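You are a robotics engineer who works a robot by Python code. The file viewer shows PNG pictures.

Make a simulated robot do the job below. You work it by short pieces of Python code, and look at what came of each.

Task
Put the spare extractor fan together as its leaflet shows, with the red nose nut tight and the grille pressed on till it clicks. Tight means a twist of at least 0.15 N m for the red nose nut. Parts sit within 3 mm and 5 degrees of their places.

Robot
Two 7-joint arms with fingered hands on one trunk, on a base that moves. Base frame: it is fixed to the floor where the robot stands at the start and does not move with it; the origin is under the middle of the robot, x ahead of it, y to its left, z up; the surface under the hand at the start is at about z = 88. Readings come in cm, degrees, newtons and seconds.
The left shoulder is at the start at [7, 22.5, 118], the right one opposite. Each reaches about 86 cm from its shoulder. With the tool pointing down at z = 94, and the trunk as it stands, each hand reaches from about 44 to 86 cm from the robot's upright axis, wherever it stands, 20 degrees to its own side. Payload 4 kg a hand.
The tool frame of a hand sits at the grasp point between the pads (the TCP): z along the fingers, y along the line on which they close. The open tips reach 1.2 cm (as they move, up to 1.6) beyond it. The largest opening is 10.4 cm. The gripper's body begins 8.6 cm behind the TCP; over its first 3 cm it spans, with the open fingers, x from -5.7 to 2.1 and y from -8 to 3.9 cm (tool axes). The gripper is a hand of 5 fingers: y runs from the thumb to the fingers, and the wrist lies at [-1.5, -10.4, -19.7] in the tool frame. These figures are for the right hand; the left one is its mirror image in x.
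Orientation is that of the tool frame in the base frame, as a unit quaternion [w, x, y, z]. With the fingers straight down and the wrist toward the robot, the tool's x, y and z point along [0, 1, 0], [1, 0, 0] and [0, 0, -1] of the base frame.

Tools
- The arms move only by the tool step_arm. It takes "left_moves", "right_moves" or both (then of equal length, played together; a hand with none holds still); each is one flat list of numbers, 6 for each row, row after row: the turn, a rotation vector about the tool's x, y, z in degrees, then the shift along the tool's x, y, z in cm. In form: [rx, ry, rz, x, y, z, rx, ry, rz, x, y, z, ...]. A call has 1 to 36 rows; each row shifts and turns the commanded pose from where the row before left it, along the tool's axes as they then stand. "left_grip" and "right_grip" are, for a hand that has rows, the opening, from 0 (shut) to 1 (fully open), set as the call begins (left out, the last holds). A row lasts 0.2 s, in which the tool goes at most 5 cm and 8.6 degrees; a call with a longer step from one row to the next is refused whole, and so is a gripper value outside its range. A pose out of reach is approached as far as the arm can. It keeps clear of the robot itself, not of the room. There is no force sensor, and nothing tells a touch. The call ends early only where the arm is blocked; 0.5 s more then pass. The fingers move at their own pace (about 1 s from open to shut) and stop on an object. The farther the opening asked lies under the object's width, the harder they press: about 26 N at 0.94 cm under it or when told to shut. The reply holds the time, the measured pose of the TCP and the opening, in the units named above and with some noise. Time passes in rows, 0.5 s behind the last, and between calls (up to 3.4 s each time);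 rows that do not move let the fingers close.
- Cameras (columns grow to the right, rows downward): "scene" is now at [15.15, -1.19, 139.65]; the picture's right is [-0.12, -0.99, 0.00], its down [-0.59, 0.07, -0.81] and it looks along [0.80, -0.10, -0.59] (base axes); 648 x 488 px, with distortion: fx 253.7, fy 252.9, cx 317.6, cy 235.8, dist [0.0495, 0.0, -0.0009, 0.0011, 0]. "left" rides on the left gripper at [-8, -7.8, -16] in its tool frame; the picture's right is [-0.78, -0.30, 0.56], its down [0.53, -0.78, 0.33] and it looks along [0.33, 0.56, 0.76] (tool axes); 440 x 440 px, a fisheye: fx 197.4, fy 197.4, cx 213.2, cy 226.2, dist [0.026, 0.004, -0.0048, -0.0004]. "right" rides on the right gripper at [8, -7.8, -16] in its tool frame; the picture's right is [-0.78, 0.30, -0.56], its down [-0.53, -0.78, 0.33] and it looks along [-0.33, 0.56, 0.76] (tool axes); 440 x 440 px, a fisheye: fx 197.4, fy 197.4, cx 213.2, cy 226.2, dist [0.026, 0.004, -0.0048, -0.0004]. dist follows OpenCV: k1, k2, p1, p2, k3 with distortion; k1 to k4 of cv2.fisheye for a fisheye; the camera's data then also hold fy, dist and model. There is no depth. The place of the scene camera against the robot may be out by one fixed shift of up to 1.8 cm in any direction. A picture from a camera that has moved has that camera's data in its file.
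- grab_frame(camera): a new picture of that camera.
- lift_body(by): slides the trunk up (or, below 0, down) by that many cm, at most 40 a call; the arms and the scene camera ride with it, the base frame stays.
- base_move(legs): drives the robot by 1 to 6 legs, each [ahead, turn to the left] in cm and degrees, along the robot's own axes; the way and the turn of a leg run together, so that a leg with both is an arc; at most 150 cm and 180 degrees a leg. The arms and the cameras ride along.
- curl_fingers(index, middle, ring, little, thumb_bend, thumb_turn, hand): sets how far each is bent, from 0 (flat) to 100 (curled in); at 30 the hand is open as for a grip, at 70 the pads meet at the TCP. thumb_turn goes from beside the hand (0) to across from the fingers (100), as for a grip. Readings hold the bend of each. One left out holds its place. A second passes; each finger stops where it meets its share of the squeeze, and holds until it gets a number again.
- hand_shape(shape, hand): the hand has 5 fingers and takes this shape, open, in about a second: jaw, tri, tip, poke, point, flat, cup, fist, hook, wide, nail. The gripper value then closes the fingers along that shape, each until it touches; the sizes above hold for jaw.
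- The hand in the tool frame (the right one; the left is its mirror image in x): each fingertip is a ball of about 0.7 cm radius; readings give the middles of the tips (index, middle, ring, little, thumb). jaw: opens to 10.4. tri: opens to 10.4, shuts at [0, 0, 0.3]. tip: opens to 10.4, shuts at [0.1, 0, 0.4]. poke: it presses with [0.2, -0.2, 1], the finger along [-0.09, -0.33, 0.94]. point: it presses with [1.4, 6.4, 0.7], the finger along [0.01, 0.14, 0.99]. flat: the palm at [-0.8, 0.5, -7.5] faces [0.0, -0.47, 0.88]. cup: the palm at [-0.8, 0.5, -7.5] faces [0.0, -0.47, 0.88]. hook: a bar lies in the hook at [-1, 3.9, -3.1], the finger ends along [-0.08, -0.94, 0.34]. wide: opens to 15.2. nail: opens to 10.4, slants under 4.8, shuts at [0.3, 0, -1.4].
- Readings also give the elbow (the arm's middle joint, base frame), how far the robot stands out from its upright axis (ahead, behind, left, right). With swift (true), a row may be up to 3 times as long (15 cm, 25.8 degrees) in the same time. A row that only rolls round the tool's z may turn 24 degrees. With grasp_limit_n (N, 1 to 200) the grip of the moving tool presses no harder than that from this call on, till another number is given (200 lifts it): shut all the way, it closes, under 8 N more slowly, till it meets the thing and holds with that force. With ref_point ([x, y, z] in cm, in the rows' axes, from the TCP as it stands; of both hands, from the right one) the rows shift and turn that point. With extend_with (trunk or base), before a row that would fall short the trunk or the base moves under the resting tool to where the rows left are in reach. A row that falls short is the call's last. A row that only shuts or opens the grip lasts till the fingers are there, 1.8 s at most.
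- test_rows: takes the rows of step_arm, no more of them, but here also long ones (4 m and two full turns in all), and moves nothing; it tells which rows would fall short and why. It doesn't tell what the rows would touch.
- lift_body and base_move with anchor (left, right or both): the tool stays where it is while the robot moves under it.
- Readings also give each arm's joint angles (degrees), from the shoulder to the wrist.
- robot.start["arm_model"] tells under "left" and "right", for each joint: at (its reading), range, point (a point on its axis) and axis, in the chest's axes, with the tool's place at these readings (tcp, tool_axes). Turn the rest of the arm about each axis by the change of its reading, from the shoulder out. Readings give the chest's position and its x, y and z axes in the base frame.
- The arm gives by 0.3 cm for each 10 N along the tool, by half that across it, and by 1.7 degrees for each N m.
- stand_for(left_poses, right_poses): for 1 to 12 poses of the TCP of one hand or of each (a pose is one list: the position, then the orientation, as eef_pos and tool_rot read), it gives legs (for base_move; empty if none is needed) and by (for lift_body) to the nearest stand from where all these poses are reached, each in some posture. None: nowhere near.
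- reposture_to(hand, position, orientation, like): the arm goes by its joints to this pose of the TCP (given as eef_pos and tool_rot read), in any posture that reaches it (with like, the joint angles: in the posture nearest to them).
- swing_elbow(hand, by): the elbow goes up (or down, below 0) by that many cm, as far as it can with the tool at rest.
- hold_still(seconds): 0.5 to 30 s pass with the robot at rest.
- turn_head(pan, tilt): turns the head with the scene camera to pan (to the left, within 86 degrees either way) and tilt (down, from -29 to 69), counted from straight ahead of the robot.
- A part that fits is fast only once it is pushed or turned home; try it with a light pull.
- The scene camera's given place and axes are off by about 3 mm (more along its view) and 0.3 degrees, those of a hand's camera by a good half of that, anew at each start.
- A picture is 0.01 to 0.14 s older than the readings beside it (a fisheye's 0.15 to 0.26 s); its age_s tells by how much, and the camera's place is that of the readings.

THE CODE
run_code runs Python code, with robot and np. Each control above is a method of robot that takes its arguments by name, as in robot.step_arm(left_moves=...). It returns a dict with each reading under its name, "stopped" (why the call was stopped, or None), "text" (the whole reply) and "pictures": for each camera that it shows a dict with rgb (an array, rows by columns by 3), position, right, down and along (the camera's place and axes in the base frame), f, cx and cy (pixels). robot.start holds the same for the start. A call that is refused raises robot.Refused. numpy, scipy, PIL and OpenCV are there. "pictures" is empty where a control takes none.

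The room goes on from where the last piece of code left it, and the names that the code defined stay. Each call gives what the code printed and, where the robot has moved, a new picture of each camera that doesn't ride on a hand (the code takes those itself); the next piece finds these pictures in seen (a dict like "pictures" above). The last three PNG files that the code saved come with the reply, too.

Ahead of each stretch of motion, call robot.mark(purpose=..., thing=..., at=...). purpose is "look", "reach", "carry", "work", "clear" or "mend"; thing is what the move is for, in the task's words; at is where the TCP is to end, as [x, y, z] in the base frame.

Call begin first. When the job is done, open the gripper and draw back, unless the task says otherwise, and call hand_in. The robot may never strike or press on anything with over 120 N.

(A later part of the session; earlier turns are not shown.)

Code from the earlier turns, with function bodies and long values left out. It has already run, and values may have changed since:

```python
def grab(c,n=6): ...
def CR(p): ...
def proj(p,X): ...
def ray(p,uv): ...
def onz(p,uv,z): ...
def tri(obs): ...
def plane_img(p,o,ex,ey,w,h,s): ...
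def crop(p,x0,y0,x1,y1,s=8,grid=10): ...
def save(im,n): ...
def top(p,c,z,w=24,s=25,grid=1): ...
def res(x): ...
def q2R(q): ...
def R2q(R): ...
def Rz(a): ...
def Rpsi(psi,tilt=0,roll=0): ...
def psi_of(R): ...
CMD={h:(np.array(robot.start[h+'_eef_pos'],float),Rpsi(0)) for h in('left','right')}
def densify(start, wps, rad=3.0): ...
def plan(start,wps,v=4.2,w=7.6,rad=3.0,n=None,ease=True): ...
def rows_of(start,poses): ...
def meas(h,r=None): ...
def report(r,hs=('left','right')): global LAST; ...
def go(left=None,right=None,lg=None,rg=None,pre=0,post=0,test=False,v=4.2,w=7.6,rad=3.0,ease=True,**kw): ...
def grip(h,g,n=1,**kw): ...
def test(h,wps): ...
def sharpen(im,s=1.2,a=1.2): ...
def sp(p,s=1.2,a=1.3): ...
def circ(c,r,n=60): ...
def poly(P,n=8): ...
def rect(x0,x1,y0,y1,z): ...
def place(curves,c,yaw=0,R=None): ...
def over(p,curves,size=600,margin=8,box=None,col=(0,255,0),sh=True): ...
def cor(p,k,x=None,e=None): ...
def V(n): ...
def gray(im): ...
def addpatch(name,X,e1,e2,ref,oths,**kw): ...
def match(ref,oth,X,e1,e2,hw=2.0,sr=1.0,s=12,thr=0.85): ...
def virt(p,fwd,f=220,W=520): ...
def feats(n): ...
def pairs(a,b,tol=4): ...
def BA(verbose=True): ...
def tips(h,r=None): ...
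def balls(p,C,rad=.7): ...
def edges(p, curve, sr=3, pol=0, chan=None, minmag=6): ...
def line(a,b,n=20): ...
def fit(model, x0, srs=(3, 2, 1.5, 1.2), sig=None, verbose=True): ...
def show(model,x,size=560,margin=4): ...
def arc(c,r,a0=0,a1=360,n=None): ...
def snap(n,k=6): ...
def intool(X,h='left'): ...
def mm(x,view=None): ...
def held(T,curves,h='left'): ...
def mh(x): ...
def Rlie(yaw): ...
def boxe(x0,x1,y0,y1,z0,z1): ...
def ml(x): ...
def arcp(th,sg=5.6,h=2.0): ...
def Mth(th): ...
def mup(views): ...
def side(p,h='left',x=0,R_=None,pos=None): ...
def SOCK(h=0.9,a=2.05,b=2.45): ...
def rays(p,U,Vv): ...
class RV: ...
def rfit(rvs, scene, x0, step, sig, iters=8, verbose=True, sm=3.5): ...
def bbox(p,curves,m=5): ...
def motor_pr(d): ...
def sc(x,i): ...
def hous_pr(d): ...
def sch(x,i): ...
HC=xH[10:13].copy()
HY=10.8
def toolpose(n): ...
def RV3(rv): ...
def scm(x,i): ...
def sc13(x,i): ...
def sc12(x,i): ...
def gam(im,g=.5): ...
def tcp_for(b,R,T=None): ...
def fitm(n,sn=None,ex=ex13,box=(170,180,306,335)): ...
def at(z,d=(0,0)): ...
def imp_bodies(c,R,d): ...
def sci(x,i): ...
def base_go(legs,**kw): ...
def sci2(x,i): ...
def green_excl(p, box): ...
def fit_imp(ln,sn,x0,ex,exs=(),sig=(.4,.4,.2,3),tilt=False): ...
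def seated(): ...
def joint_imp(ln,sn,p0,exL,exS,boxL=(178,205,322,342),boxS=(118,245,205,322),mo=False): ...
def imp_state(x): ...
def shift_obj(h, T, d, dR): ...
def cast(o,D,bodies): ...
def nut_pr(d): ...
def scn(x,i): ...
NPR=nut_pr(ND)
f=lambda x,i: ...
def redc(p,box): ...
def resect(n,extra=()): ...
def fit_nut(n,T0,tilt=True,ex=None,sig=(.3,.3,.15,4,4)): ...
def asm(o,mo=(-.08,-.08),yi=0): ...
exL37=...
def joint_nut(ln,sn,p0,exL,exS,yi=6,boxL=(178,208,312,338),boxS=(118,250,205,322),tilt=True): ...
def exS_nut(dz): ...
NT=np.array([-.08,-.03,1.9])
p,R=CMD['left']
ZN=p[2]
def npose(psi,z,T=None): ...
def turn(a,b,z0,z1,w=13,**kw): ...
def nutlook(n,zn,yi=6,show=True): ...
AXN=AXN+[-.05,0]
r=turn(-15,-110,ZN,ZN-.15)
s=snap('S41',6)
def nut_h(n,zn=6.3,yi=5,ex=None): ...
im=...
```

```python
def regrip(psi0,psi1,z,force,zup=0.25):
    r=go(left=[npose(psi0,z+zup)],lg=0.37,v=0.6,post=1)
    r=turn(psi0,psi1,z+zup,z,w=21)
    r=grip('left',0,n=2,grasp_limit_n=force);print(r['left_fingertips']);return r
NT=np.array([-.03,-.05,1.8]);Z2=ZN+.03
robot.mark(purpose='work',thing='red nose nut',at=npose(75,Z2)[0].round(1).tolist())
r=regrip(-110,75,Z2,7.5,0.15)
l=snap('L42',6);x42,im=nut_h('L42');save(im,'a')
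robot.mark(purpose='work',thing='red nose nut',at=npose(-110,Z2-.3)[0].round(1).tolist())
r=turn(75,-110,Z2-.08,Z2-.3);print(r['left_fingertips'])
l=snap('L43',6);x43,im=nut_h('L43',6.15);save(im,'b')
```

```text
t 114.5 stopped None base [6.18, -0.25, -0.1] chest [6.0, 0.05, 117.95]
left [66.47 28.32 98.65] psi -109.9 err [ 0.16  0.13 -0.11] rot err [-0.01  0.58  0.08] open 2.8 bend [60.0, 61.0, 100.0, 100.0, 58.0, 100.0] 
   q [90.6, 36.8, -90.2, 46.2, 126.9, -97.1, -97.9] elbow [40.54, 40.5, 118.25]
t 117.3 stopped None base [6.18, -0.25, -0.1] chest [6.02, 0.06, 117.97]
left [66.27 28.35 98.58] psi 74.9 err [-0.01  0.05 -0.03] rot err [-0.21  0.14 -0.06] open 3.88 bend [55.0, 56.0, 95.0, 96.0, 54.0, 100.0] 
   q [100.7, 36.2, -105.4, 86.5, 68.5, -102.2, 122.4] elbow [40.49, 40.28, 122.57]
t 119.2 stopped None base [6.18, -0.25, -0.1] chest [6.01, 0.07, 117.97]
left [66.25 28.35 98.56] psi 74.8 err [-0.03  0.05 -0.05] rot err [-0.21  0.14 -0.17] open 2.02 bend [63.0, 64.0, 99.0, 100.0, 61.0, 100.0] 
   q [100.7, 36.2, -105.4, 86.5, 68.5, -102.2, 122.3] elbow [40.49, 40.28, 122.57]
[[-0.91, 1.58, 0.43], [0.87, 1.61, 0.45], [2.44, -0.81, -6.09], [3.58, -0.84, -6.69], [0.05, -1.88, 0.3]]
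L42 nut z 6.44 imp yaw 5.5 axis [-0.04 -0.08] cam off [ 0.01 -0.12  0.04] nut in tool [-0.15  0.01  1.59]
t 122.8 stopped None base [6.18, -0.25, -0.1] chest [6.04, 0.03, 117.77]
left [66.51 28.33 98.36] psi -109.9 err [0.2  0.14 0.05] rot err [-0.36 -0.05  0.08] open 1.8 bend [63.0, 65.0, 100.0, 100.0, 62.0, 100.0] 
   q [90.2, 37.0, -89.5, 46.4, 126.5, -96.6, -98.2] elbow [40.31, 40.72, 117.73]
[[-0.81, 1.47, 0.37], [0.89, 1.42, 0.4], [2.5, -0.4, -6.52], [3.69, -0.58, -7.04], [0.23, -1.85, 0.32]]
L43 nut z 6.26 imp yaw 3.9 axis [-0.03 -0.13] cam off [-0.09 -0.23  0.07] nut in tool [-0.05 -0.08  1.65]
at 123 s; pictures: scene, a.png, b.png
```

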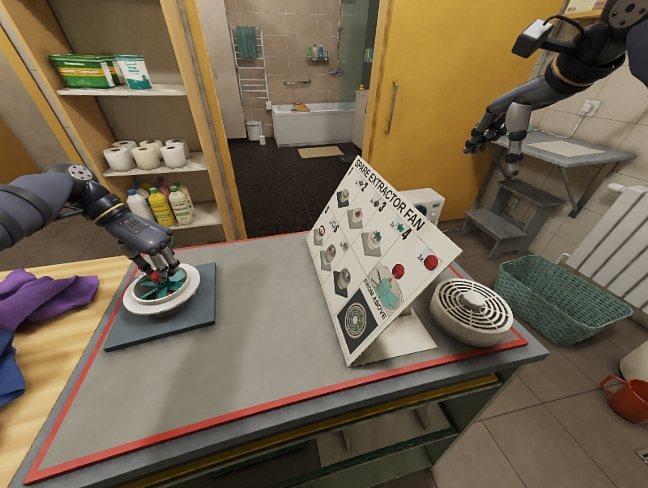

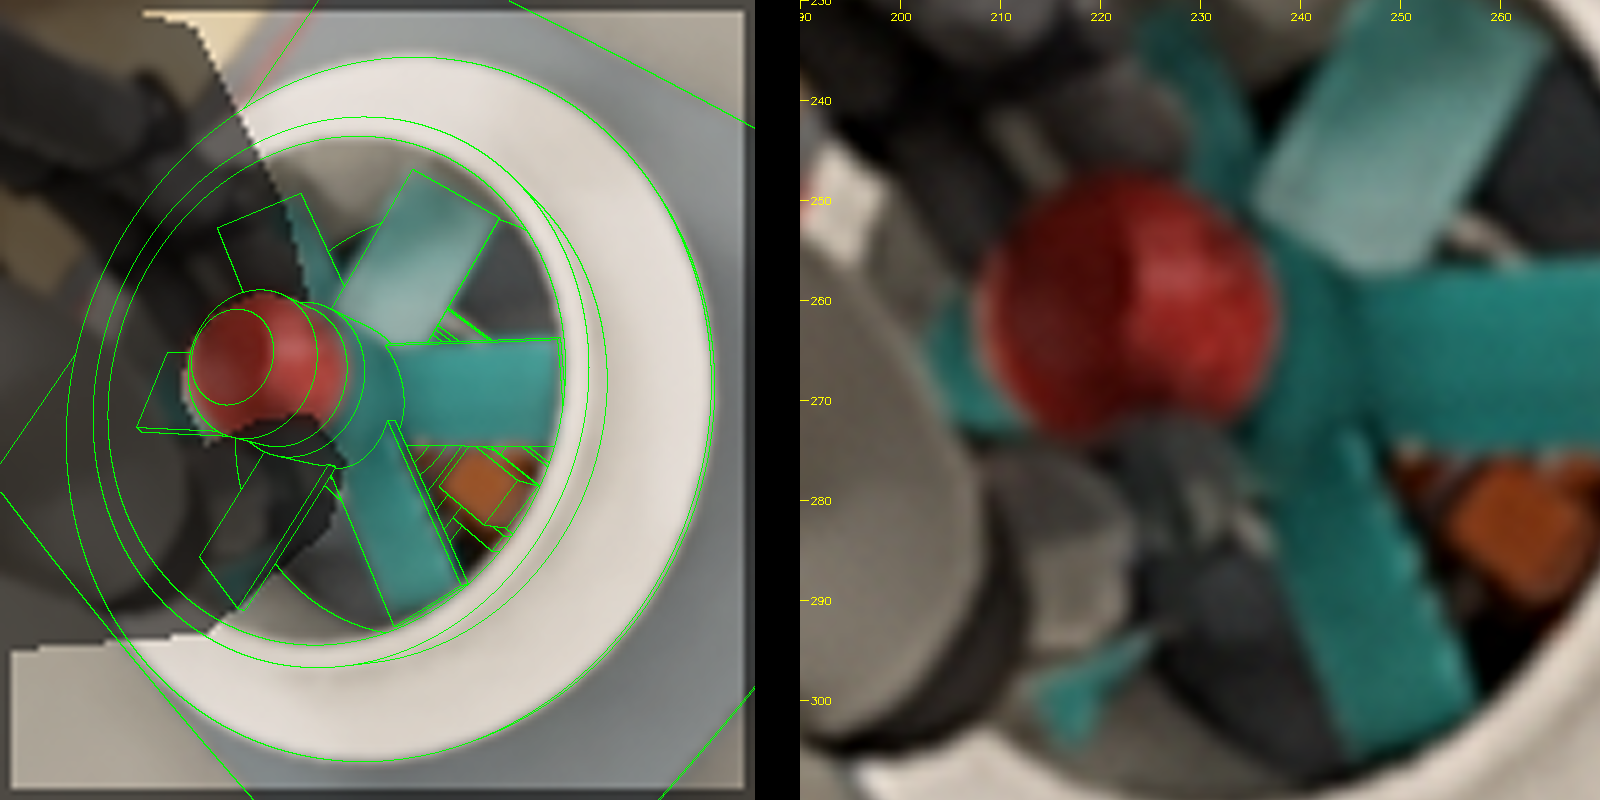

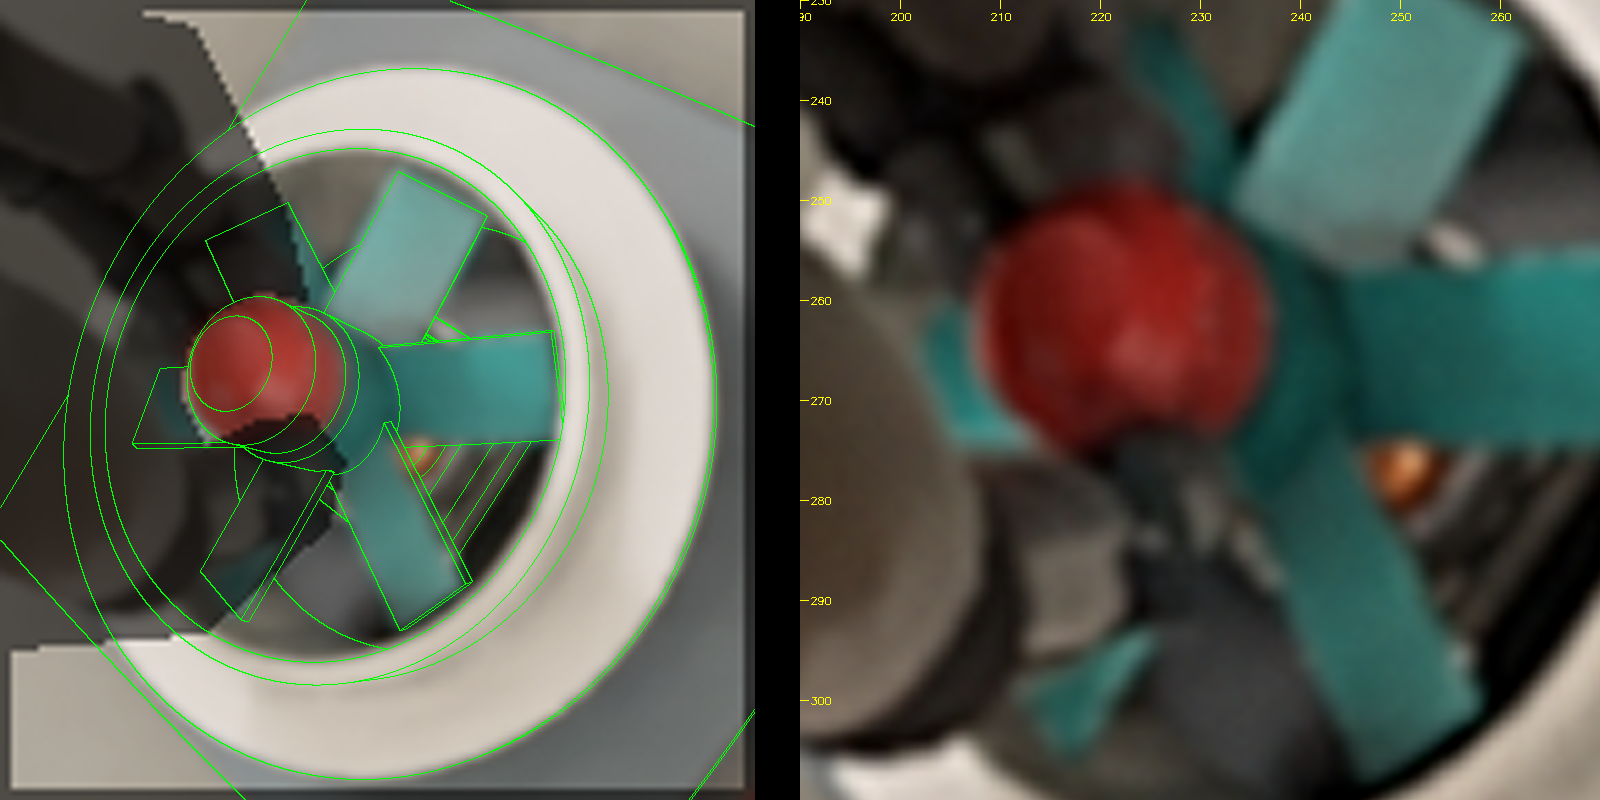

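```python
AXN=AXN+[-.03,-.03]
def stroke(psi0,z,force,a=85,b=-125,tag=None,dz=.2,w=16):
    robot.mark(purpose='work',thing='red nose nut',at=npose(b,z-dz)[0].round(1).tolist())
    r=go(left=[npose(psi0,z+.1)],lg=0.37,v=0.6,post=1)
    r=turn(psi0,a,z+.1,z,w=22)
    s=snap('S%da'%tag,6);l=snap('L%da'%tag,6)
    r=grip('left',0,n=1,grasp_limit_n=force);print(r['left_fingertips'])
    r=turn(a,b,z-.1,z-dz,w=w);print(r['left_fingertips'])
    l=snap('L%db'%tag,6)
exOpen=[[(170,190),(210,200),(226,228),(229,243),(220,246),(212,250),(207,256),(205,266),(211,278),(221,276),(231,275),(238,281),(236,294),(222,304),(212,311),(170,312)]]
stroke(-110,Z2-.03,7.5,tag=44)
xa,ia=nut_h('L44a',6.35,ex=exOpen);xb,ib=nut_h('L44b',6.2);save(ia,'a');save(ib,'b')
save(np.hstack([crop(V('S39'),140,255,185,300,16),crop(V('S44a'),140,255,185,300,16)]),'c')
```

```text
t 123.6 stopped None base [6.18, -0.25, -0.1] chest [6.04, 0.08, 117.77]
left [66.35 28.3  98.59] psi -110.0 err [ 0.07  0.14 -0.09] rot err [-0.07  0.25 -0.04] open 2.53 bend [60.0, 62.0, 100.0, 100.0, 58.0, 100.0] 
   q [90.3, 37.1, -89.4, 46.8, 126.3, -96.9, -97.6] elbow [40.47, 40.73, 117.81]
t 126.7 stopped None base [6.18, -0.25, -0.1] chest [5.96, 0.03, 118.16]
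left [66.35 28.43 98.45] psi 85.2 err [ 0.11  0.17 -0.13] rot err [-0.11  0.12  0.19] open 3.81 bend [55.0, 56.0, 95.0, 96.0, 55.0, 100.0] 
   q [99.6, 33.1, -105.1, 81.0, 71.7, -106.2, 129.3] elbow [41.08, 38.7, 122.57]
t 128.6 stopped None base [6.18, -0.25, -0.1] chest [5.97, 0.04, 118.16]
left [66.32 28.41 98.43] psi 85.1 err [ 0.08  0.15 -0.15] rot err [-0.22  0.24  0.07] open 1.88 bend [62.0, 63.0, 99.0, 100.0, 62.0, 100.0] 
   q [99.6, 33.1, -105.1, 81.2, 71.7, -106.2, 129.4] elbow [41.08, 38.7, 122.57]
[[-0.81, 1.58, 0.48], [0.86, 1.65, 0.21], [2.52, -0.7, -6.21], [3.54, -0.75, -6.69], [0.05, -1.78, 0.32]]
t 132.0 stopped None base [6.18, -0.25, -0.1] chest [5.88, 0.03, 117.87]
left [66.49 28.21 98.38] psi -125.1 err [ 0.23  0.06 -0.  ] rot err [-0.73 -0.01 -0.06] open 1.83 bend [64.0, 65.0, 100.0, 100.0, 61.0, 100.0] 
   q [90.4, 29.9, -91.0, 35.6, 124.8, -106.9, -114.3] elbow [42.69, 37.03, 117.92]
[[-0.88, 1.39, 0.4], [0.8, 1.49, 0.37], [2.43, -0.47, -6.54], [3.66, -0.52, -7.0], [-0.04, -1.89, 0.26]]
L44a nut z 6.34 imp yaw 5.8 axis [-0.04 -0.06] cam off [0.05 0.06 0.01] nut in tool [-0.12 -0.    1.66]
L44b nut z 6.35 imp yaw 5.7 axis [-0.04 -0.15] cam off [-0.22 -0.09 -0.  ] nut in tool [ 0.01 -0.16  1.43]
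at 132 s; pictures: scene, a.png, b.png, c.png
```

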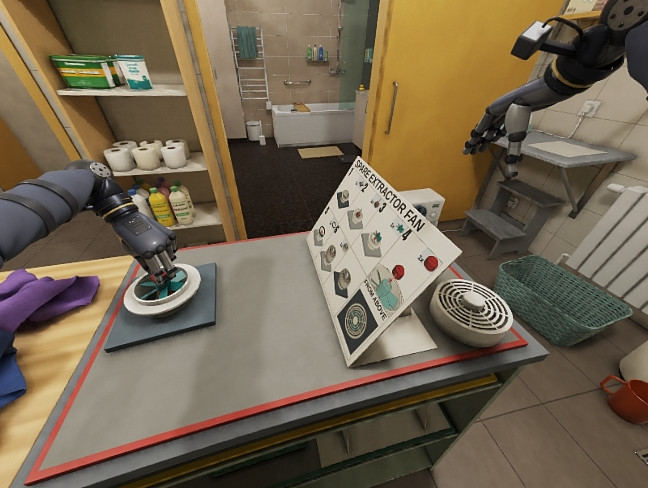

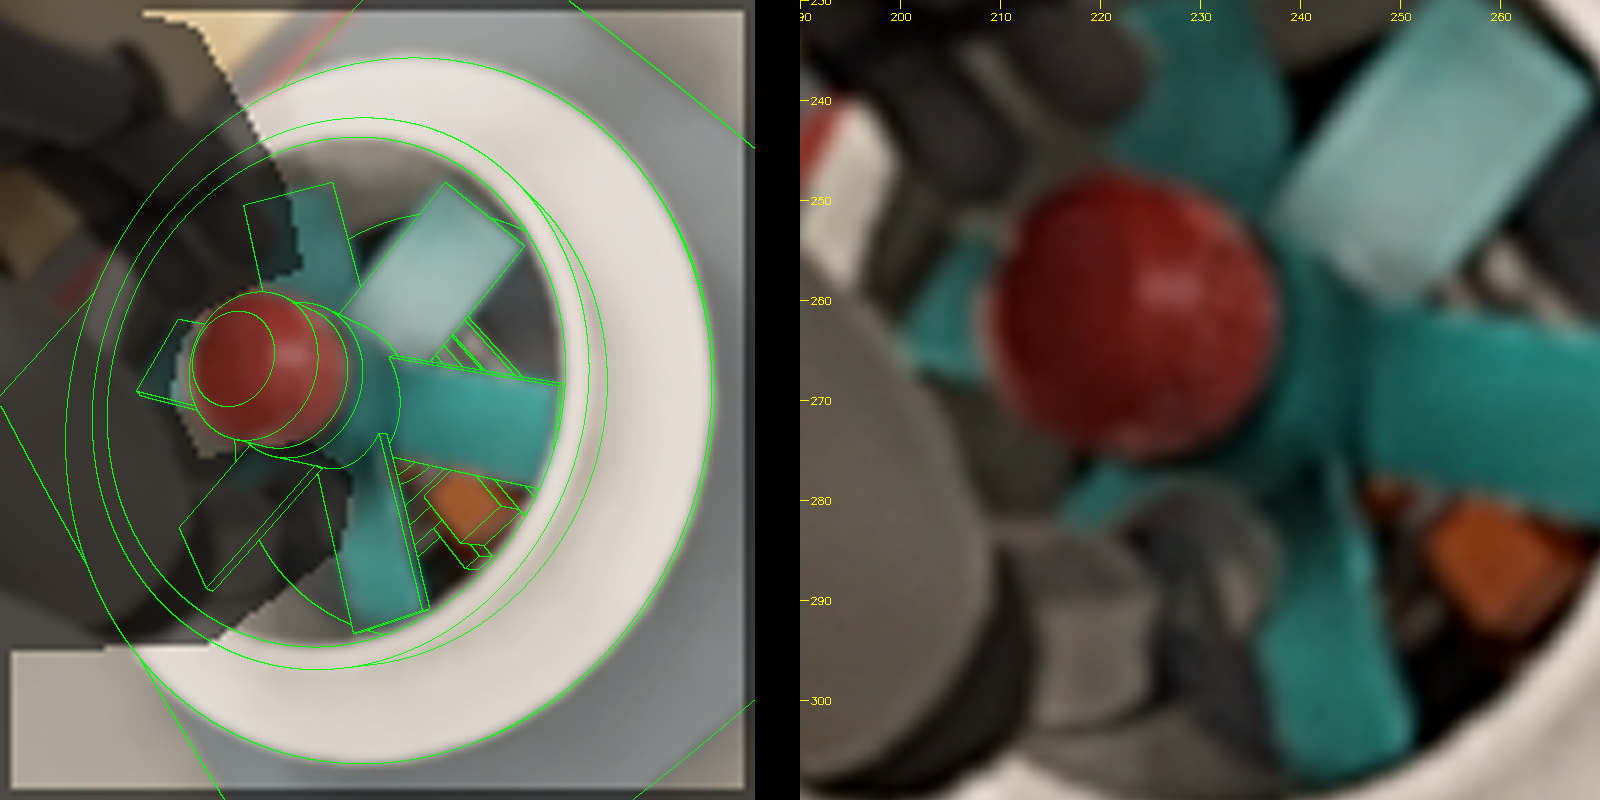

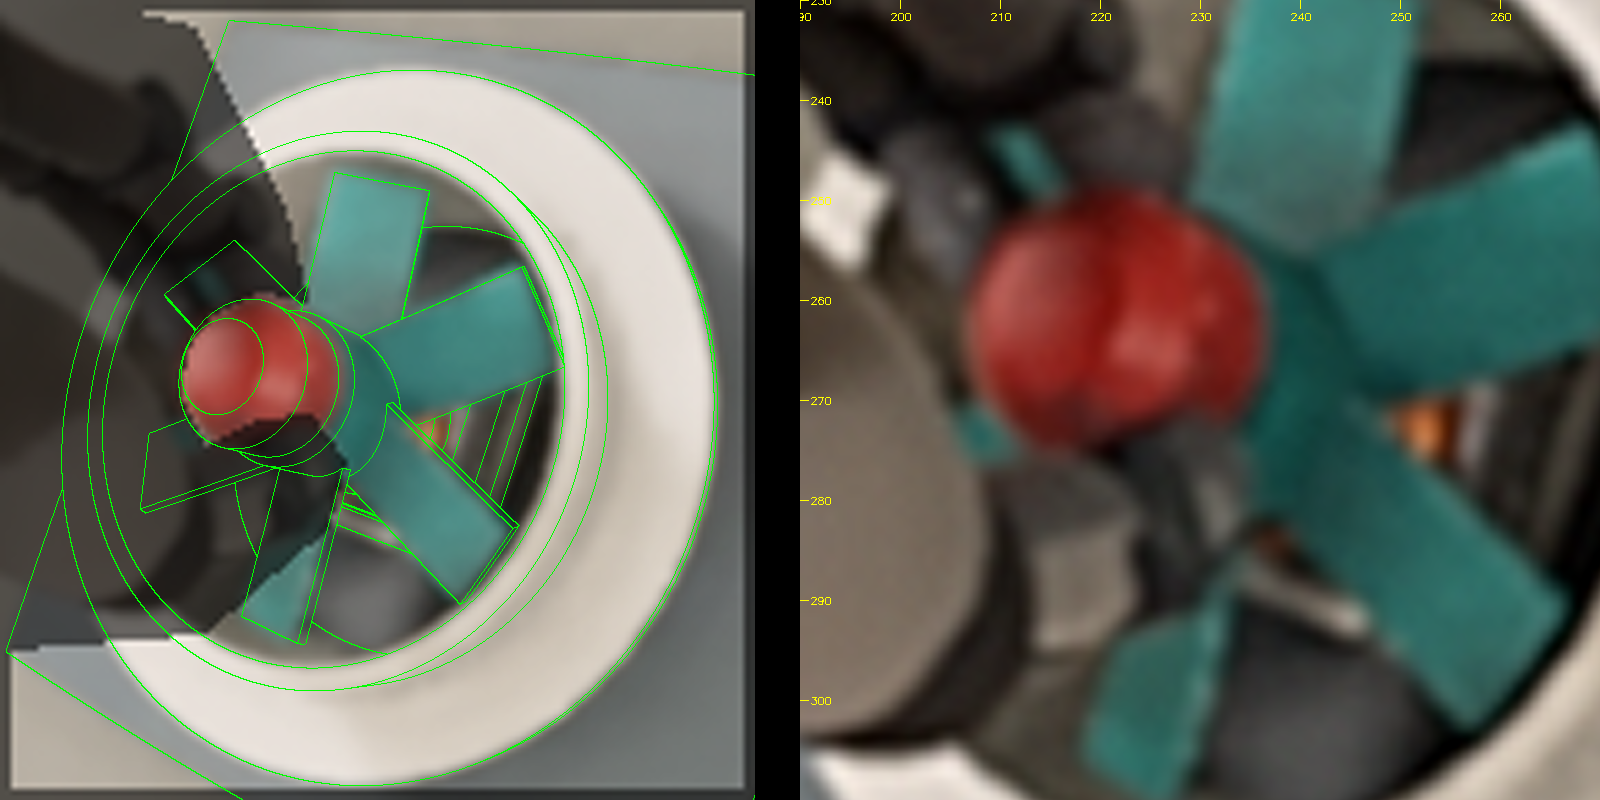

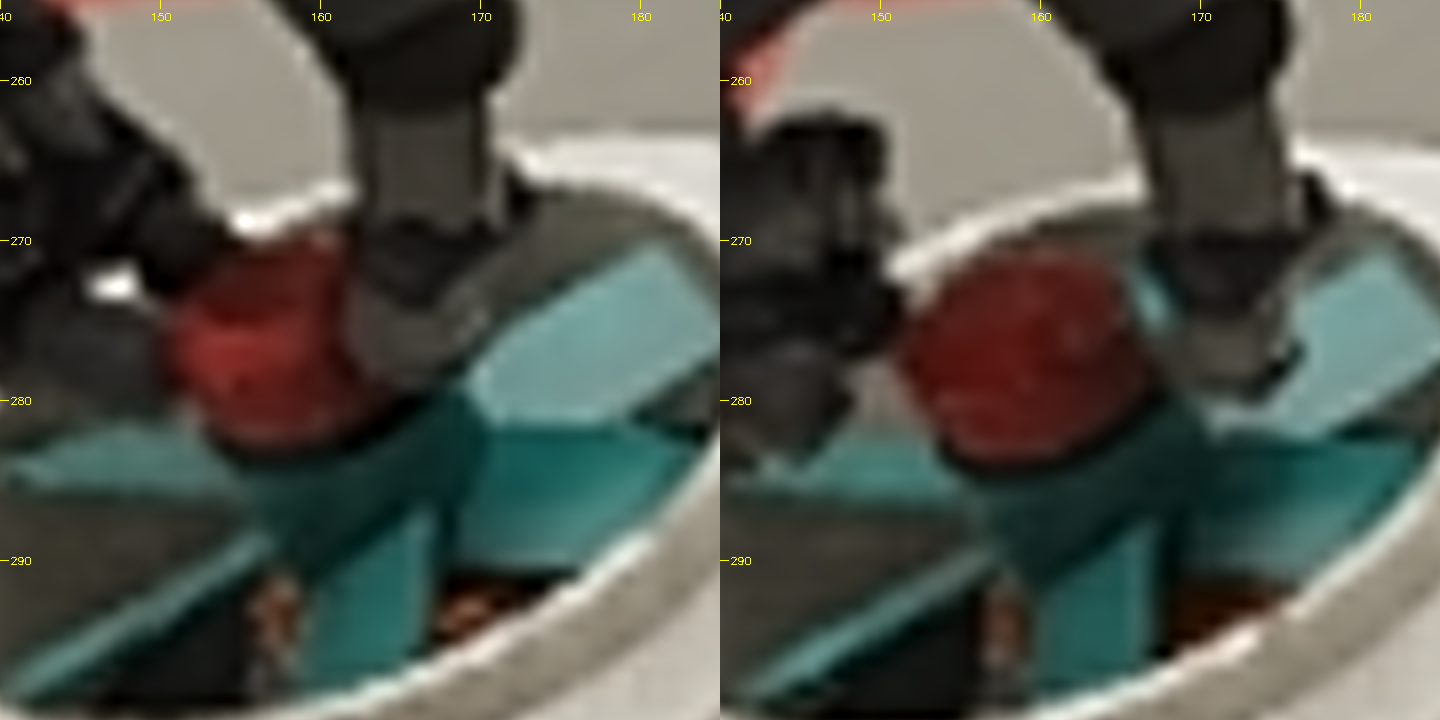

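```python
def nut_hs(ln,sn,zn,exL,exS):
    rv=[RV(V(ln),(175,195,312,340),exL,ss=2),RV(V(sn),(122,255,202,318),exS,ss=4)]
    def f(x,i):
        o=HC+(x[4:7] if i==0 else x[7:10]);return [(o+[x[10],x[11],x[0]],np.eye(3),NPR)]+asm(o,x[2:4],x[1])
    x=rfit(rv,f,[zn,5.5,-.04,-.08,0,0,0,.07,0,-.1,-.04,-.06],[.05,1]+[.04]*10,[.4,10,.1,.1]+[.3]*6+[.1,.1],iters=10,verbose=False)
    print(ln,'nut z %.2f imp yaw %.1f'%(x[0],x[1]),'imp',x[2:4],'nut',x[10:12]);return x,np.hstack([v.pic(f(x,i),700) for i,v in enumerate(rv)])
exSo=[[(110,230),(180,230),(180,268),(176,280),(169,280),(165,271),(163,263),(153,264),(151,272),(150,278),(146,285),(135,282),(120,278),(110,270)]]
x,im=nut_hs('L44a','S44a',6.35,exOpen,exSo)
stroke(-125,Z2-.03,7.5,tag=45)
x,im=nut_hs('L45a','S45a',6.25,exOpen,exSo);save(im,'a')
xb,ib=nut_h('L45b',6.2);save(ib,'b')
save(np.hstack([crop(V('S44a'),140,255,185,300,16),crop(V('S45a'),140,255,185,300,16)]),'c')
```

```text
L44a nut z 6.37 imp yaw 5.8 imp [-0.03 -0.06] nut [-0.03 -0.06]
t 133.5 stopped None base [6.18, -0.25, -0.1] chest [5.9, 0.0, 117.87]
left [66.34 28.4  98.61] psi -124.9 err [ 0.08  0.25 -0.07] rot err [-0.33  0.1   0.09] open 3.66 bend [55.0, 55.0, 96.0, 98.0, 56.0, 100.0] 
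   q [90.5, 30.0, -90.9, 35.8, 124.4, -107.2, -113.9] elbow [42.77, 37.19, 118.23]
t 136.3 stopped None base [6.18, -0.25, -0.1] chest [5.98, -0.07, 118.03]
left [66.52 28.5  98.44] psi 84.8 err [ 0.28  0.24 -0.14] rot err [ 0.01  0.34 -0.16] open 3.65 bend [55.0, 55.0, 95.0, 96.0, 56.0, 100.0] 
   q [104.3, 31.9, -112.6, 81.1, 76.6, -102.0, 130.1] elbow [41.4, 38.62, 124.41]
t 137.8 stopped None base [6.18, -0.25, -0.1] chest [5.96, -0.05, 118.03]
left [66.5  28.46 98.42] psi 84.7 err [ 0.26  0.2  -0.16] rot err [ 0.02  0.46 -0.27] open 1.66 bend [63.0, 65.0, 98.0, 99.0, 62.0, 100.0] 
   q [104.3, 31.9, -112.6, 81.1, 76.6, -102.0, 129.9] elbow [41.4, 38.62, 124.41]
[[-0.88, 1.49, 0.5], [0.89, 1.44, 0.38], [2.45, -0.74, -5.89], [3.56, -0.8, -6.48], [0.02, -1.98, 0.28]]
t 141.2 stopped None base [6.18, -0.25, -0.1] chest [6.02, 0.06, 118.16]
left [66.47 28.32 98.37] psi -125.3 err [ 0.21  0.17 -0.01] rot err [-0.36 -0.01 -0.28] open 1.59 bend [64.0, 65.0, 100.0, 100.0, 62.0, 100.0] 
   q [90.9, 29.3, -93.8, 34.7, 126.4, -106.4, -115.5] elbow [42.64, 37.01, 118.56]
[[-0.91, 1.57, 0.39], [0.89, 1.44, 0.38], [2.48, -0.55, -6.54], [3.62, -0.6, -7.1], [0.02, -1.98, 0.28]]
L45a nut z 6.29 imp yaw 6.9 imp [-0.01 -0.06] nut [-0.03 -0.05]
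L45b nut z 6.22 imp yaw 3.6 axis [-0.01 -0.07] cam off [-0.11 -0.13  0.08] nut in tool [-0.04 -0.11  1.65]
at 141 s; pictures: scene, a.png, b.png, c.png
```

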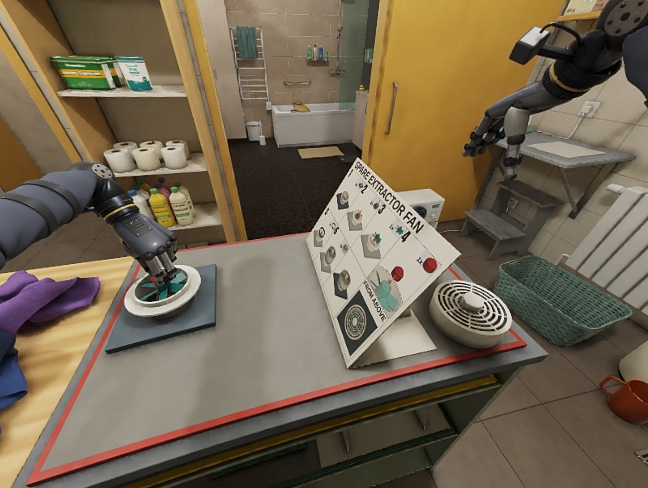

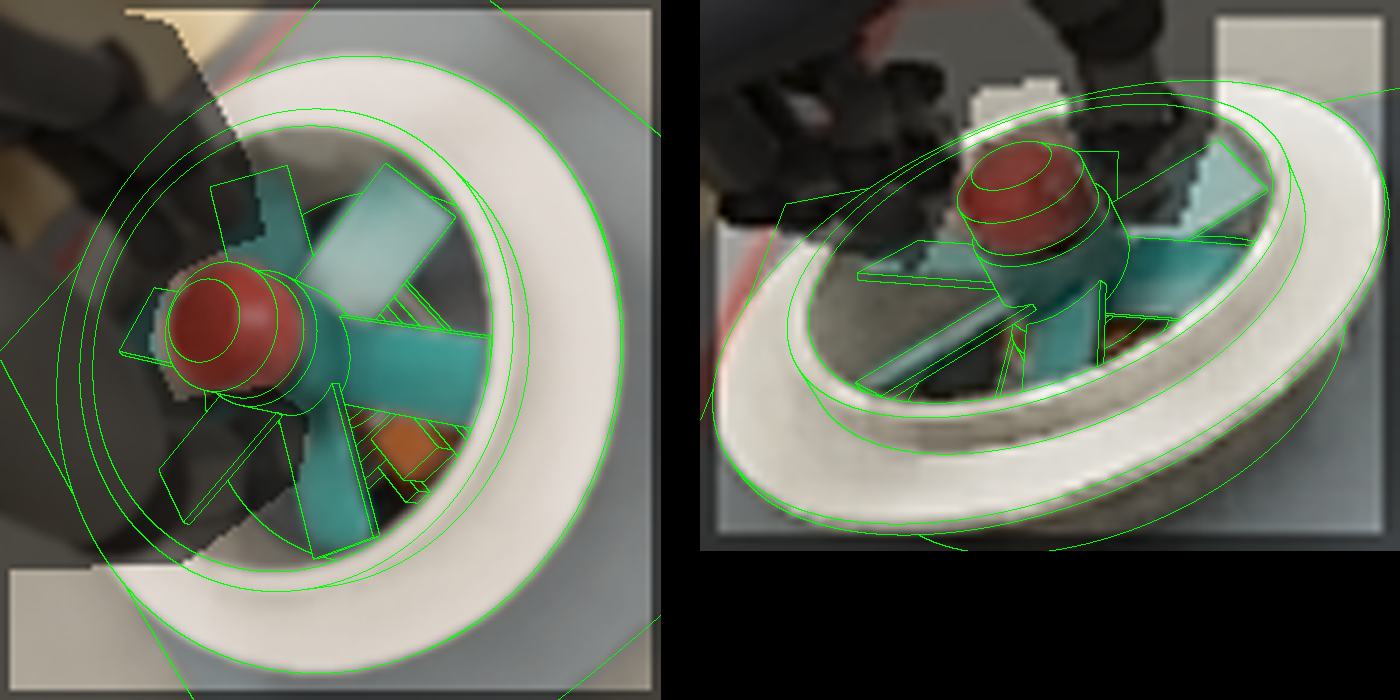

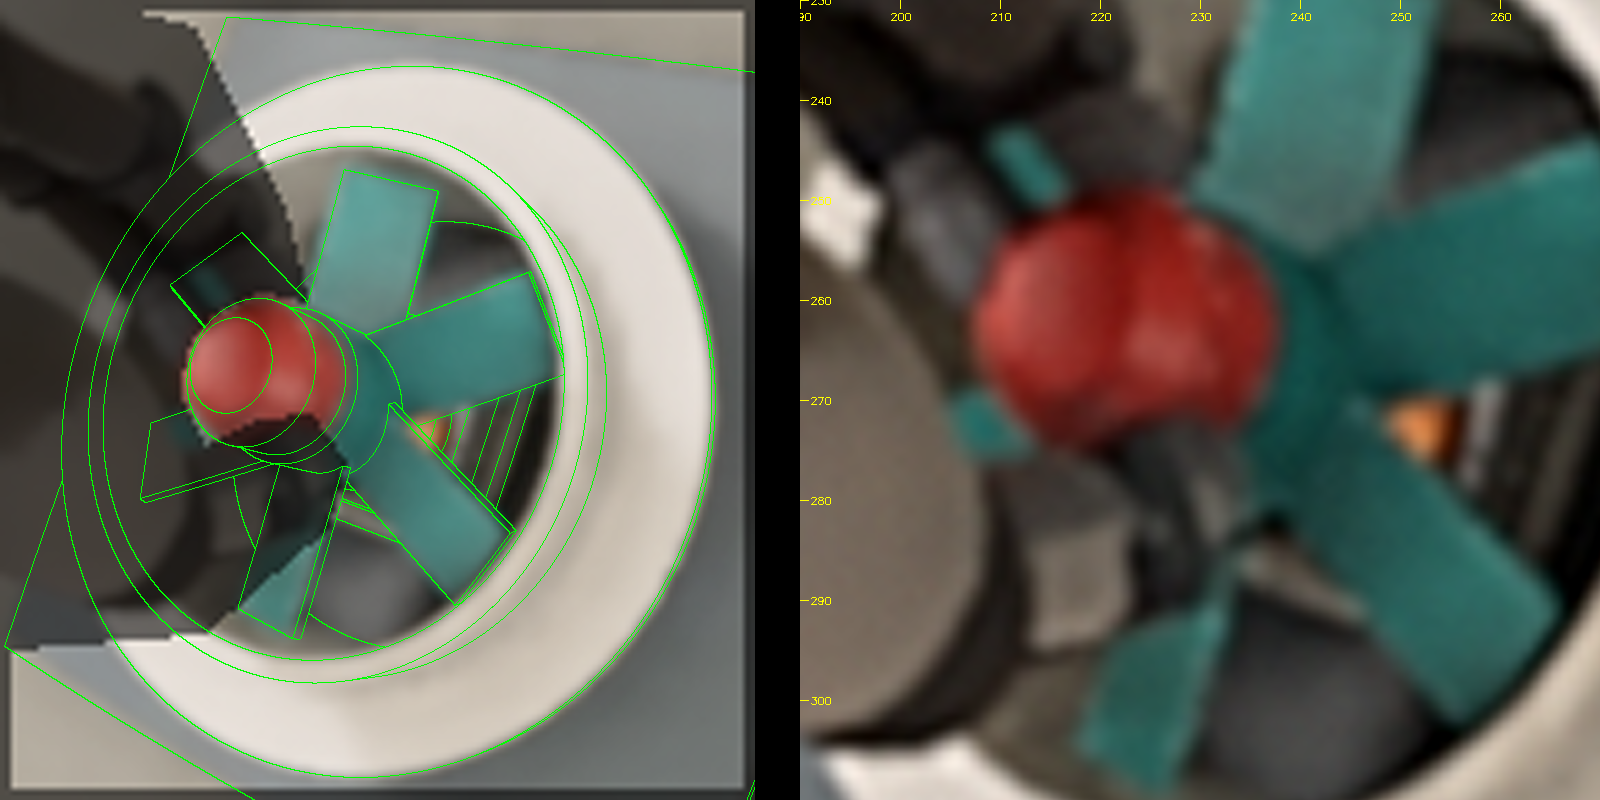

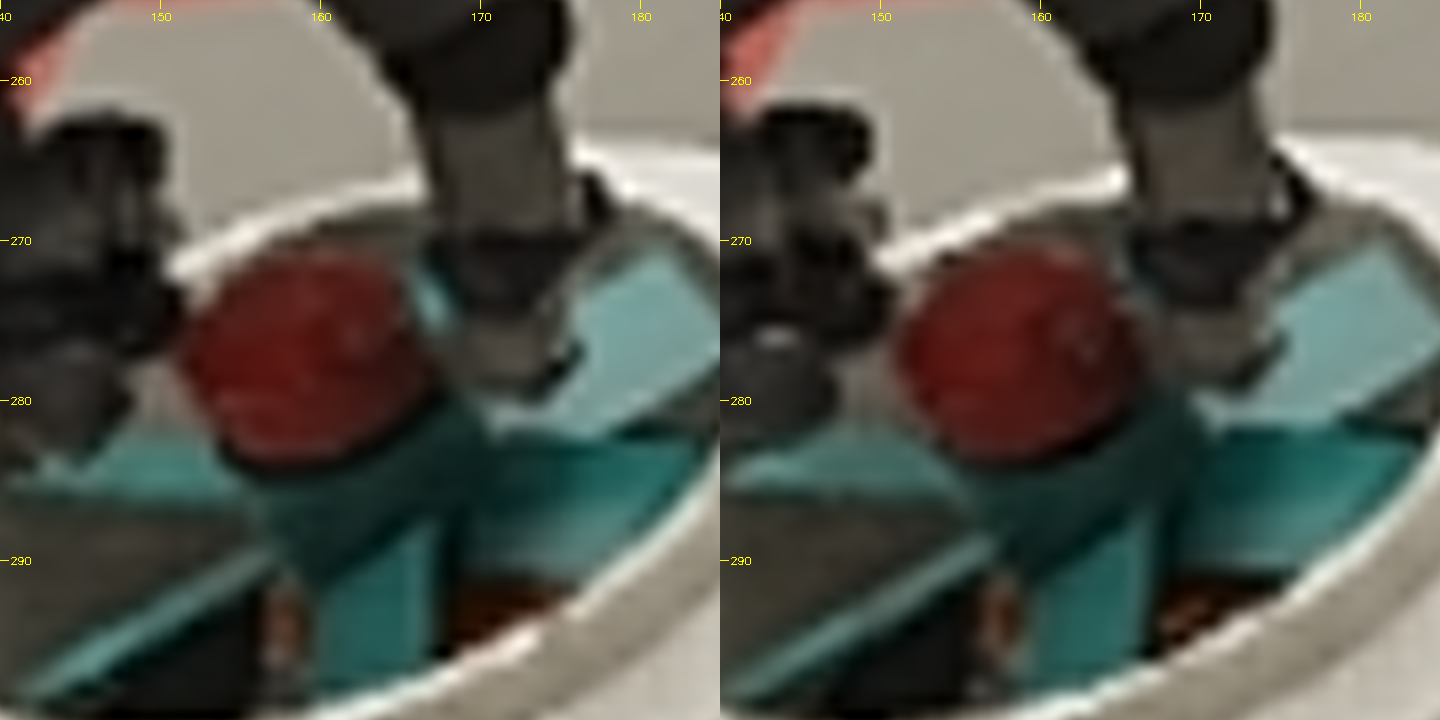

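```python
AXN=AXN+[-.08,-.06]
stroke(-125,Z2-.08,7.5,tag=46)
x,im=nut_hs('L46a','S46a',6.2,exOpen,exSo)
stroke(-125,Z2-.14,7.5,tag=47)
x,im=nut_hs('L47a','S47a',6.15,exOpen,exSo);save(im,'a')
xb,ib=nut_h('L46b',6.15);xb,ib=nut_h('L47b',6.1);save(ib,'b')
```

```text
t 142.0 stopped None base [6.18, -0.25, -0.1] chest [6.01, 0.11, 118.15]
left [66.34 28.27 98.47] psi -125.3 err [ 0.16  0.18 -0.16] rot err [ 0.21  0.29 -0.28] open 2.4 bend [60.0, 62.0, 100.0, 100.0, 58.0, 100.0] 
   q [91.0, 29.5, -93.8, 35.2, 126.3, -106.5, -114.9] elbow [42.61, 36.88, 118.79]
t 145.4 stopped None base [6.18, -0.25, -0.1] chest [5.93, 0.04, 118.1]
left [66.34 28.31 98.19] psi 84.8 err [ 0.18  0.11 -0.34] rot err [-0.21  0.35 -0.16] open 3.74 bend [54.0, 55.0, 95.0, 96.0, 56.0, 100.0] 
   q [105.3, 31.4, -114.5, 81.0, 78.1, -100.7, 130.4] elbow [41.17, 38.31, 124.85]
t 146.7 stopped None base [6.18, -0.25, -0.1] chest [5.95, 0.05, 118.1]
left [66.3  28.34 98.17] psi 84.8 err [ 0.14  0.14 -0.36] rot err [-0.21  0.35 -0.16] open 1.96 bend [62.0, 64.0, 96.0, 97.0, 62.0, 100.0] 
   q [105.3, 31.5, -114.5, 81.2, 78.0, -100.7, 130.5] elbow [41.37, 38.28, 124.87]
[[-0.9, 1.67, 0.34], [0.92, 1.61, 0.27], [2.52, -0.69, -5.71], [3.6, -0.8, -6.25], [-0.01, -1.75, 0.27]]
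t 150.2 stopped None base [6.18, -0.25, -0.1] chest [6.01, -0.03, 117.95]
left [66.51 28.25 98.25] psi -125.2 err [ 0.33  0.16 -0.08] rot err [-0.95  0.42 -0.17] open 1.82 bend [63.0, 65.0, 100.0, 100.0, 62.0, 100.0] 
   q [91.3, 29.2, -94.9, 34.2, 127.9, -106.8, -115.7] elbow [42.62, 36.8, 117.98]
[[-0.88, 1.54, 0.42], [0.86, 1.53, 0.31], [2.41, -0.37, -6.61], [3.72, -0.6, -7.1], [-0.01, -1.75, 0.27]]
L46a nut z 6.28 imp yaw 5.2 imp [-0.01 -0.04] nut [-0.01 -0.01]
t 151.1 stopped None base [6.18, -0.25, -0.1] chest [5.99, -0.02, 117.94]
left [66.43 28.27 98.41] psi -125.2 err [ 0.25  0.18 -0.16] rot err [-0.3   0.58 -0.17] open 2.79 bend [58.0, 59.0, 100.0, 100.0, 58.0, 100.0] 
   q [91.5, 29.2, -95.0, 34.4, 127.5, -106.9, -115.2] elbow [42.71, 37.0, 118.4]
t 154.0 stopped None base [6.18, -0.25, -0.1] chest [5.93, 0.06, 117.72]
left [66.47 28.44 98.39] psi 85.0 err [ 0.31  0.24 -0.08] rot err [-0.1   0.23 -0.04] open 3.97 bend [55.0, 55.0, 95.0, 96.0, 53.0, 100.0] 
   q [106.7, 31.0, -116.4, 80.9, 79.5, -99.7, 130.4] elbow [41.31, 38.1, 125.45]
t 155.3 stopped None base [6.18, -0.25, -0.1] chest [5.92, 0.1, 117.72]
left [66.45 28.49 98.39] psi 84.7 err [ 0.29  0.29 -0.08] rot err [-0.21  0.47 -0.27] open 1.99 bend [63.0, 64.0, 95.0, 96.0, 60.0, 100.0] 
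   q [106.7, 31.1, -116.4, 80.9, 79.4, -99.7, 130.1] elbow [41.31, 38.1, 125.45]
[[-0.85, 1.56, 0.35], [0.95, 1.46, 0.35], [2.51, -0.73, -5.58], [3.54, -0.81, -6.18], [0.0, -2.21, 0.21]]
t 158.8 stopped None base [6.18, -0.25, -0.1] chest [5.85, -0.11, 118.18]
left [66.43 28.29 98.17] psi -125.2 err [ 0.25  0.2  -0.1 ] rot err [-0.48  0.39 -0.17] open 1.9 bend [65.0, 64.0, 100.0, 100.0, 61.0, 100.0] 
   q [91.8, 28.8, -97.7, 33.6, 129.7, -106.2, -116.4] elbow [42.65, 36.6, 118.55]
[[-0.88, 1.36, 0.34], [0.88, 1.47, 0.29], [2.45, -0.41, -6.58], [3.74, -0.66, -7.07], [0.08, -1.92, 0.38]]
L47a nut z 6.20 imp yaw 7.1 imp [-0.02 -0.06] nut [-0.02 -0.03]
L46b nut z 6.27 imp yaw 5.2 axis [-0.01 -0.13] cam off [-0.26 -0.2   0.15] nut in tool [ 0.02 -0.1   1.48]
L47b nut z 6.20 imp yaw 3.9 axis [ 0.03 -0.08] cam off [-0.24 -0.03  0.13] nut in tool [ 0.06 -0.09  1.47]
at 159 s; pictures: scene, a.png, b.png
```

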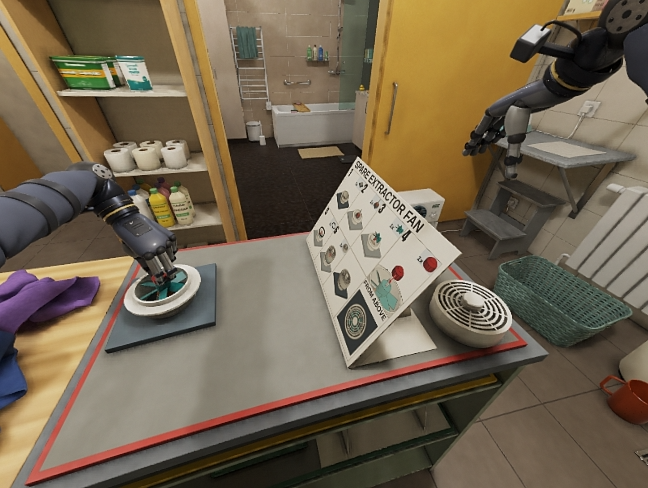

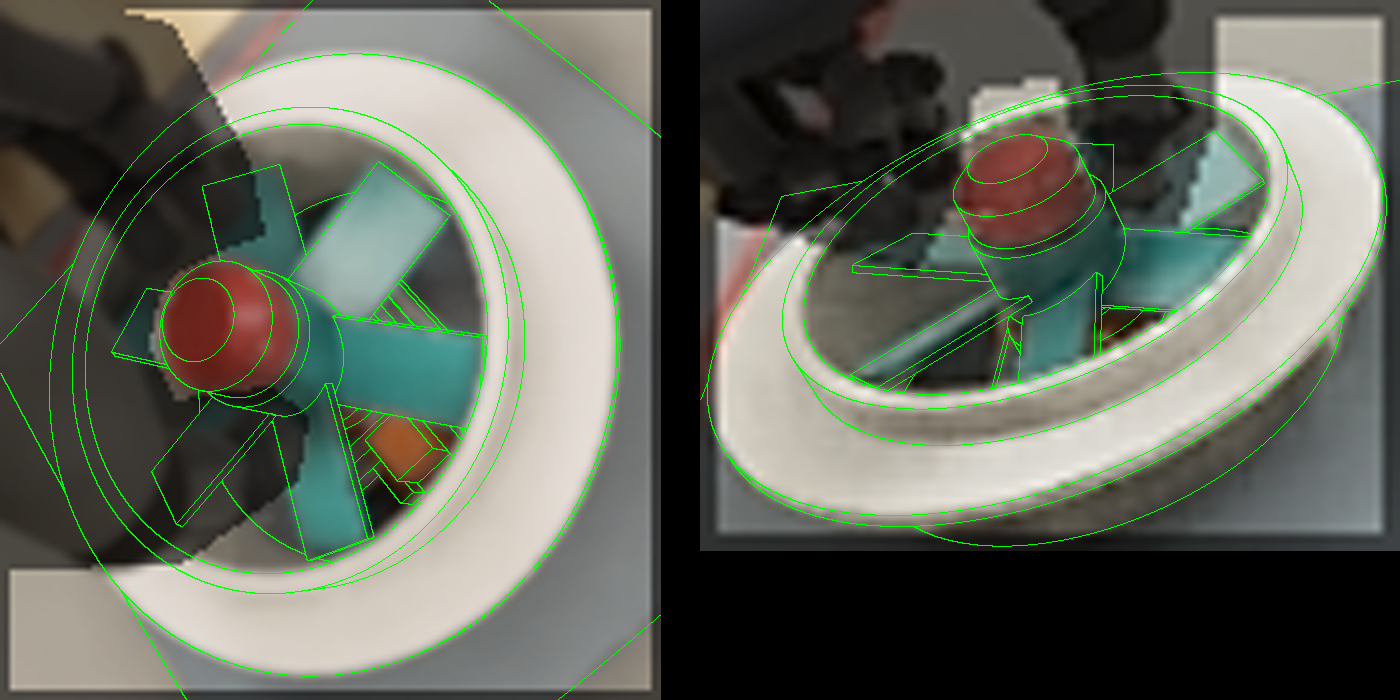

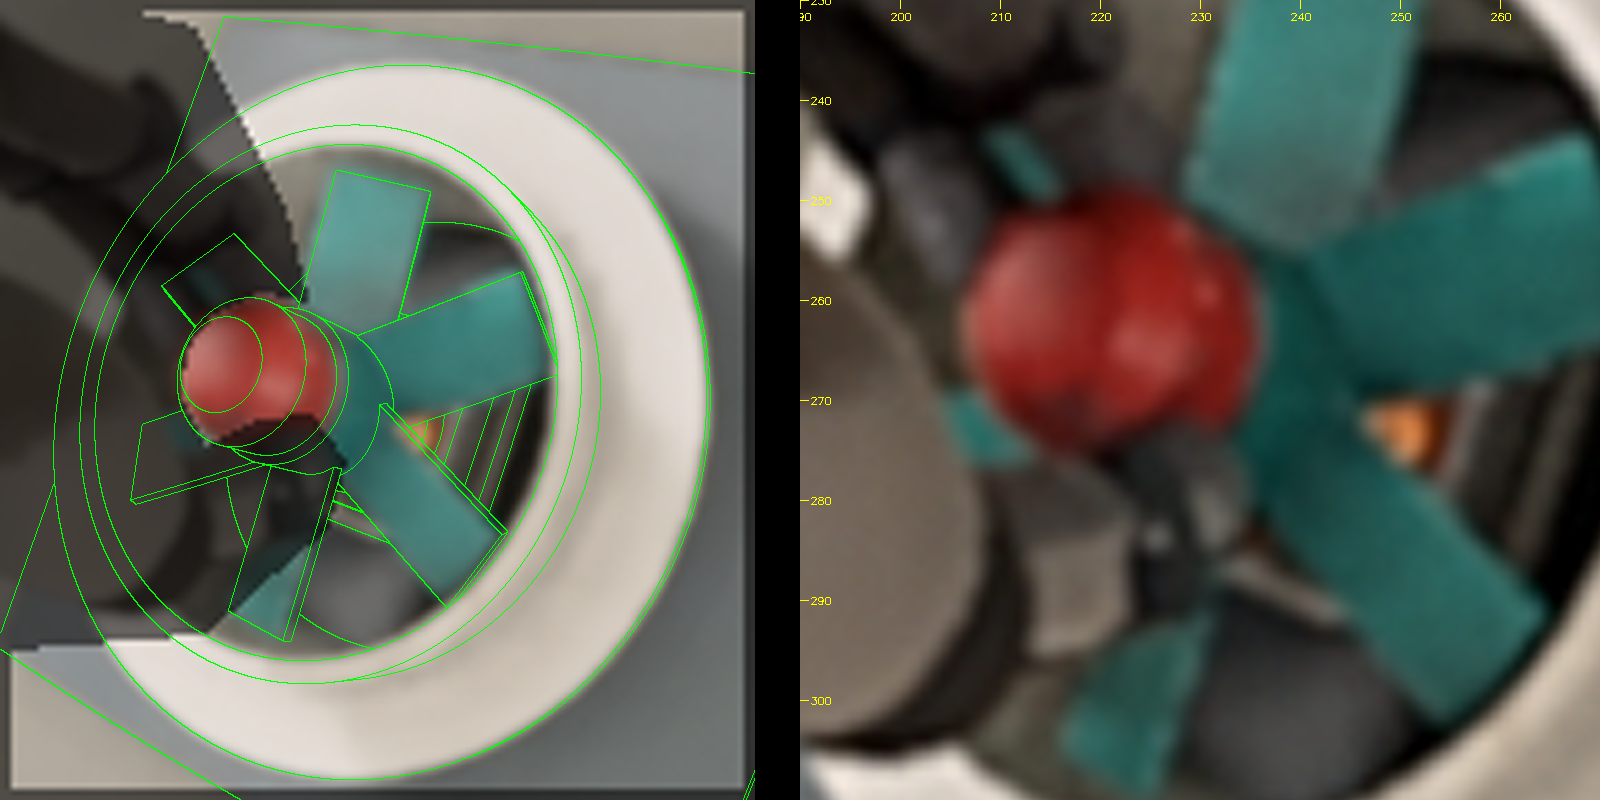

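```python
AXN=AXN+[-.08,-.08]
def plate_yaw(n):
    s=V(n)
    def m(x):
        c=np.array([x[0],x[1],0]);Q=Rz(x[2]);return [(s,line(c+Q@[-10,8,90.35],c+Q@[-10,-9,90.35]),0),(s,line(c+Q@[-9,-10,90.35],c+Q@[9,-10,90.35]),0)]
    return fit(m,[HC[0],HC[1],HY],verbose=False)
print('plate',plate_yaw('S28'),plate_yaw('S47a'))
stroke(-125,Z2-.2,6,tag=48)
s=snap('S48b',4);print('plate',plate_yaw('S48b'))
x,im=nut_hs('L48a','S48a',6.15,exOpen,exSo);save(im,'a')
xb,ib=nut_h('L48b',6.1);save(ib,'b')
```

```text
plate [66.46 28.44 11.18] [66.44 28.44 11.  ]
t 159.7 stopped None base [6.18, -0.25, -0.1] chest [5.89, -0.1, 118.17]
left [66.47 28.27 98.21] psi -125.3 err [ 0.37  0.26 -0.3 ] rot err [-0.22  0.43 -0.28] open 3.27 bend [58.0, 58.0, 100.0, 100.0, 56.0, 100.0] 
   q [92.0, 28.8, -97.7, 33.9, 129.4, -106.2, -116.2] elbow [42.75, 36.48, 119.04]
t 162.6 stopped None base [6.18, -0.25, -0.1] chest [5.9, -0.08, 118.17]
left [66.49 28.29 98.2 ] psi 85.0 err [ 0.41  0.17 -0.21] rot err [-0.23  0.01 -0.04] open 3.85 bend [55.0, 56.0, 95.0, 96.0, 55.0, 100.0] 
   q [104.5, 31.5, -113.5, 80.8, 77.3, -101.1, 130.5] elbow [41.31, 37.96, 124.67]
t 163.9 stopped None base [6.18, -0.25, -0.1] chest [5.88, -0.07, 118.17]
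left [66.47 28.35 98.17] psi 84.8 err [ 0.39  0.23 -0.24] rot err [-0.22  0.12 -0.16] open 1.93 bend [62.0, 63.0, 95.0, 96.0, 62.0, 100.0] 
   q [104.5, 31.7, -113.5, 81.0, 77.3, -101.1, 130.4] elbow [41.27, 38.41, 124.72]
[[-0.87, 1.62, 0.37], [0.84, 1.65, 0.48], [2.51, -0.77, -5.48], [3.71, -0.8, -6.21], [-0.06, -1.89, 0.4]]
t 167.3 stopped None base [6.18, -0.25, -0.1] chest [6.0, -0.07, 118.03]
left [66.57 28.28 98.03] psi -125.1 err [ 0.47  0.27 -0.18] rot err [-0.7   0.46 -0.06] open 1.94 bend [62.0, 64.0, 100.0, 100.0, 63.0, 100.0] 
   q [91.0, 28.9, -94.9, 33.5, 127.7, -106.7, -116.1] elbow [42.55, 36.55, 118.38]
[[-0.87, 1.62, 0.37], [0.85, 1.54, 0.32], [2.44, -0.37, -6.56], [3.71, -0.48, -7.03], [0.0, -1.71, 0.34]]
plate [66.44 28.47 11.29]
L48a nut z 6.19 imp yaw 4.6 imp [ 0.01 -0.02] nut [ 0.03 -0.04]
L48b nut z 6.29 imp yaw 3.1 axis [ 0.01 -0.06] cam off [-0.19 -0.09  0.07] nut in tool [-0.03 -0.1   1.3 ]
at 167 s; pictures: scene, a.png, b.png
```

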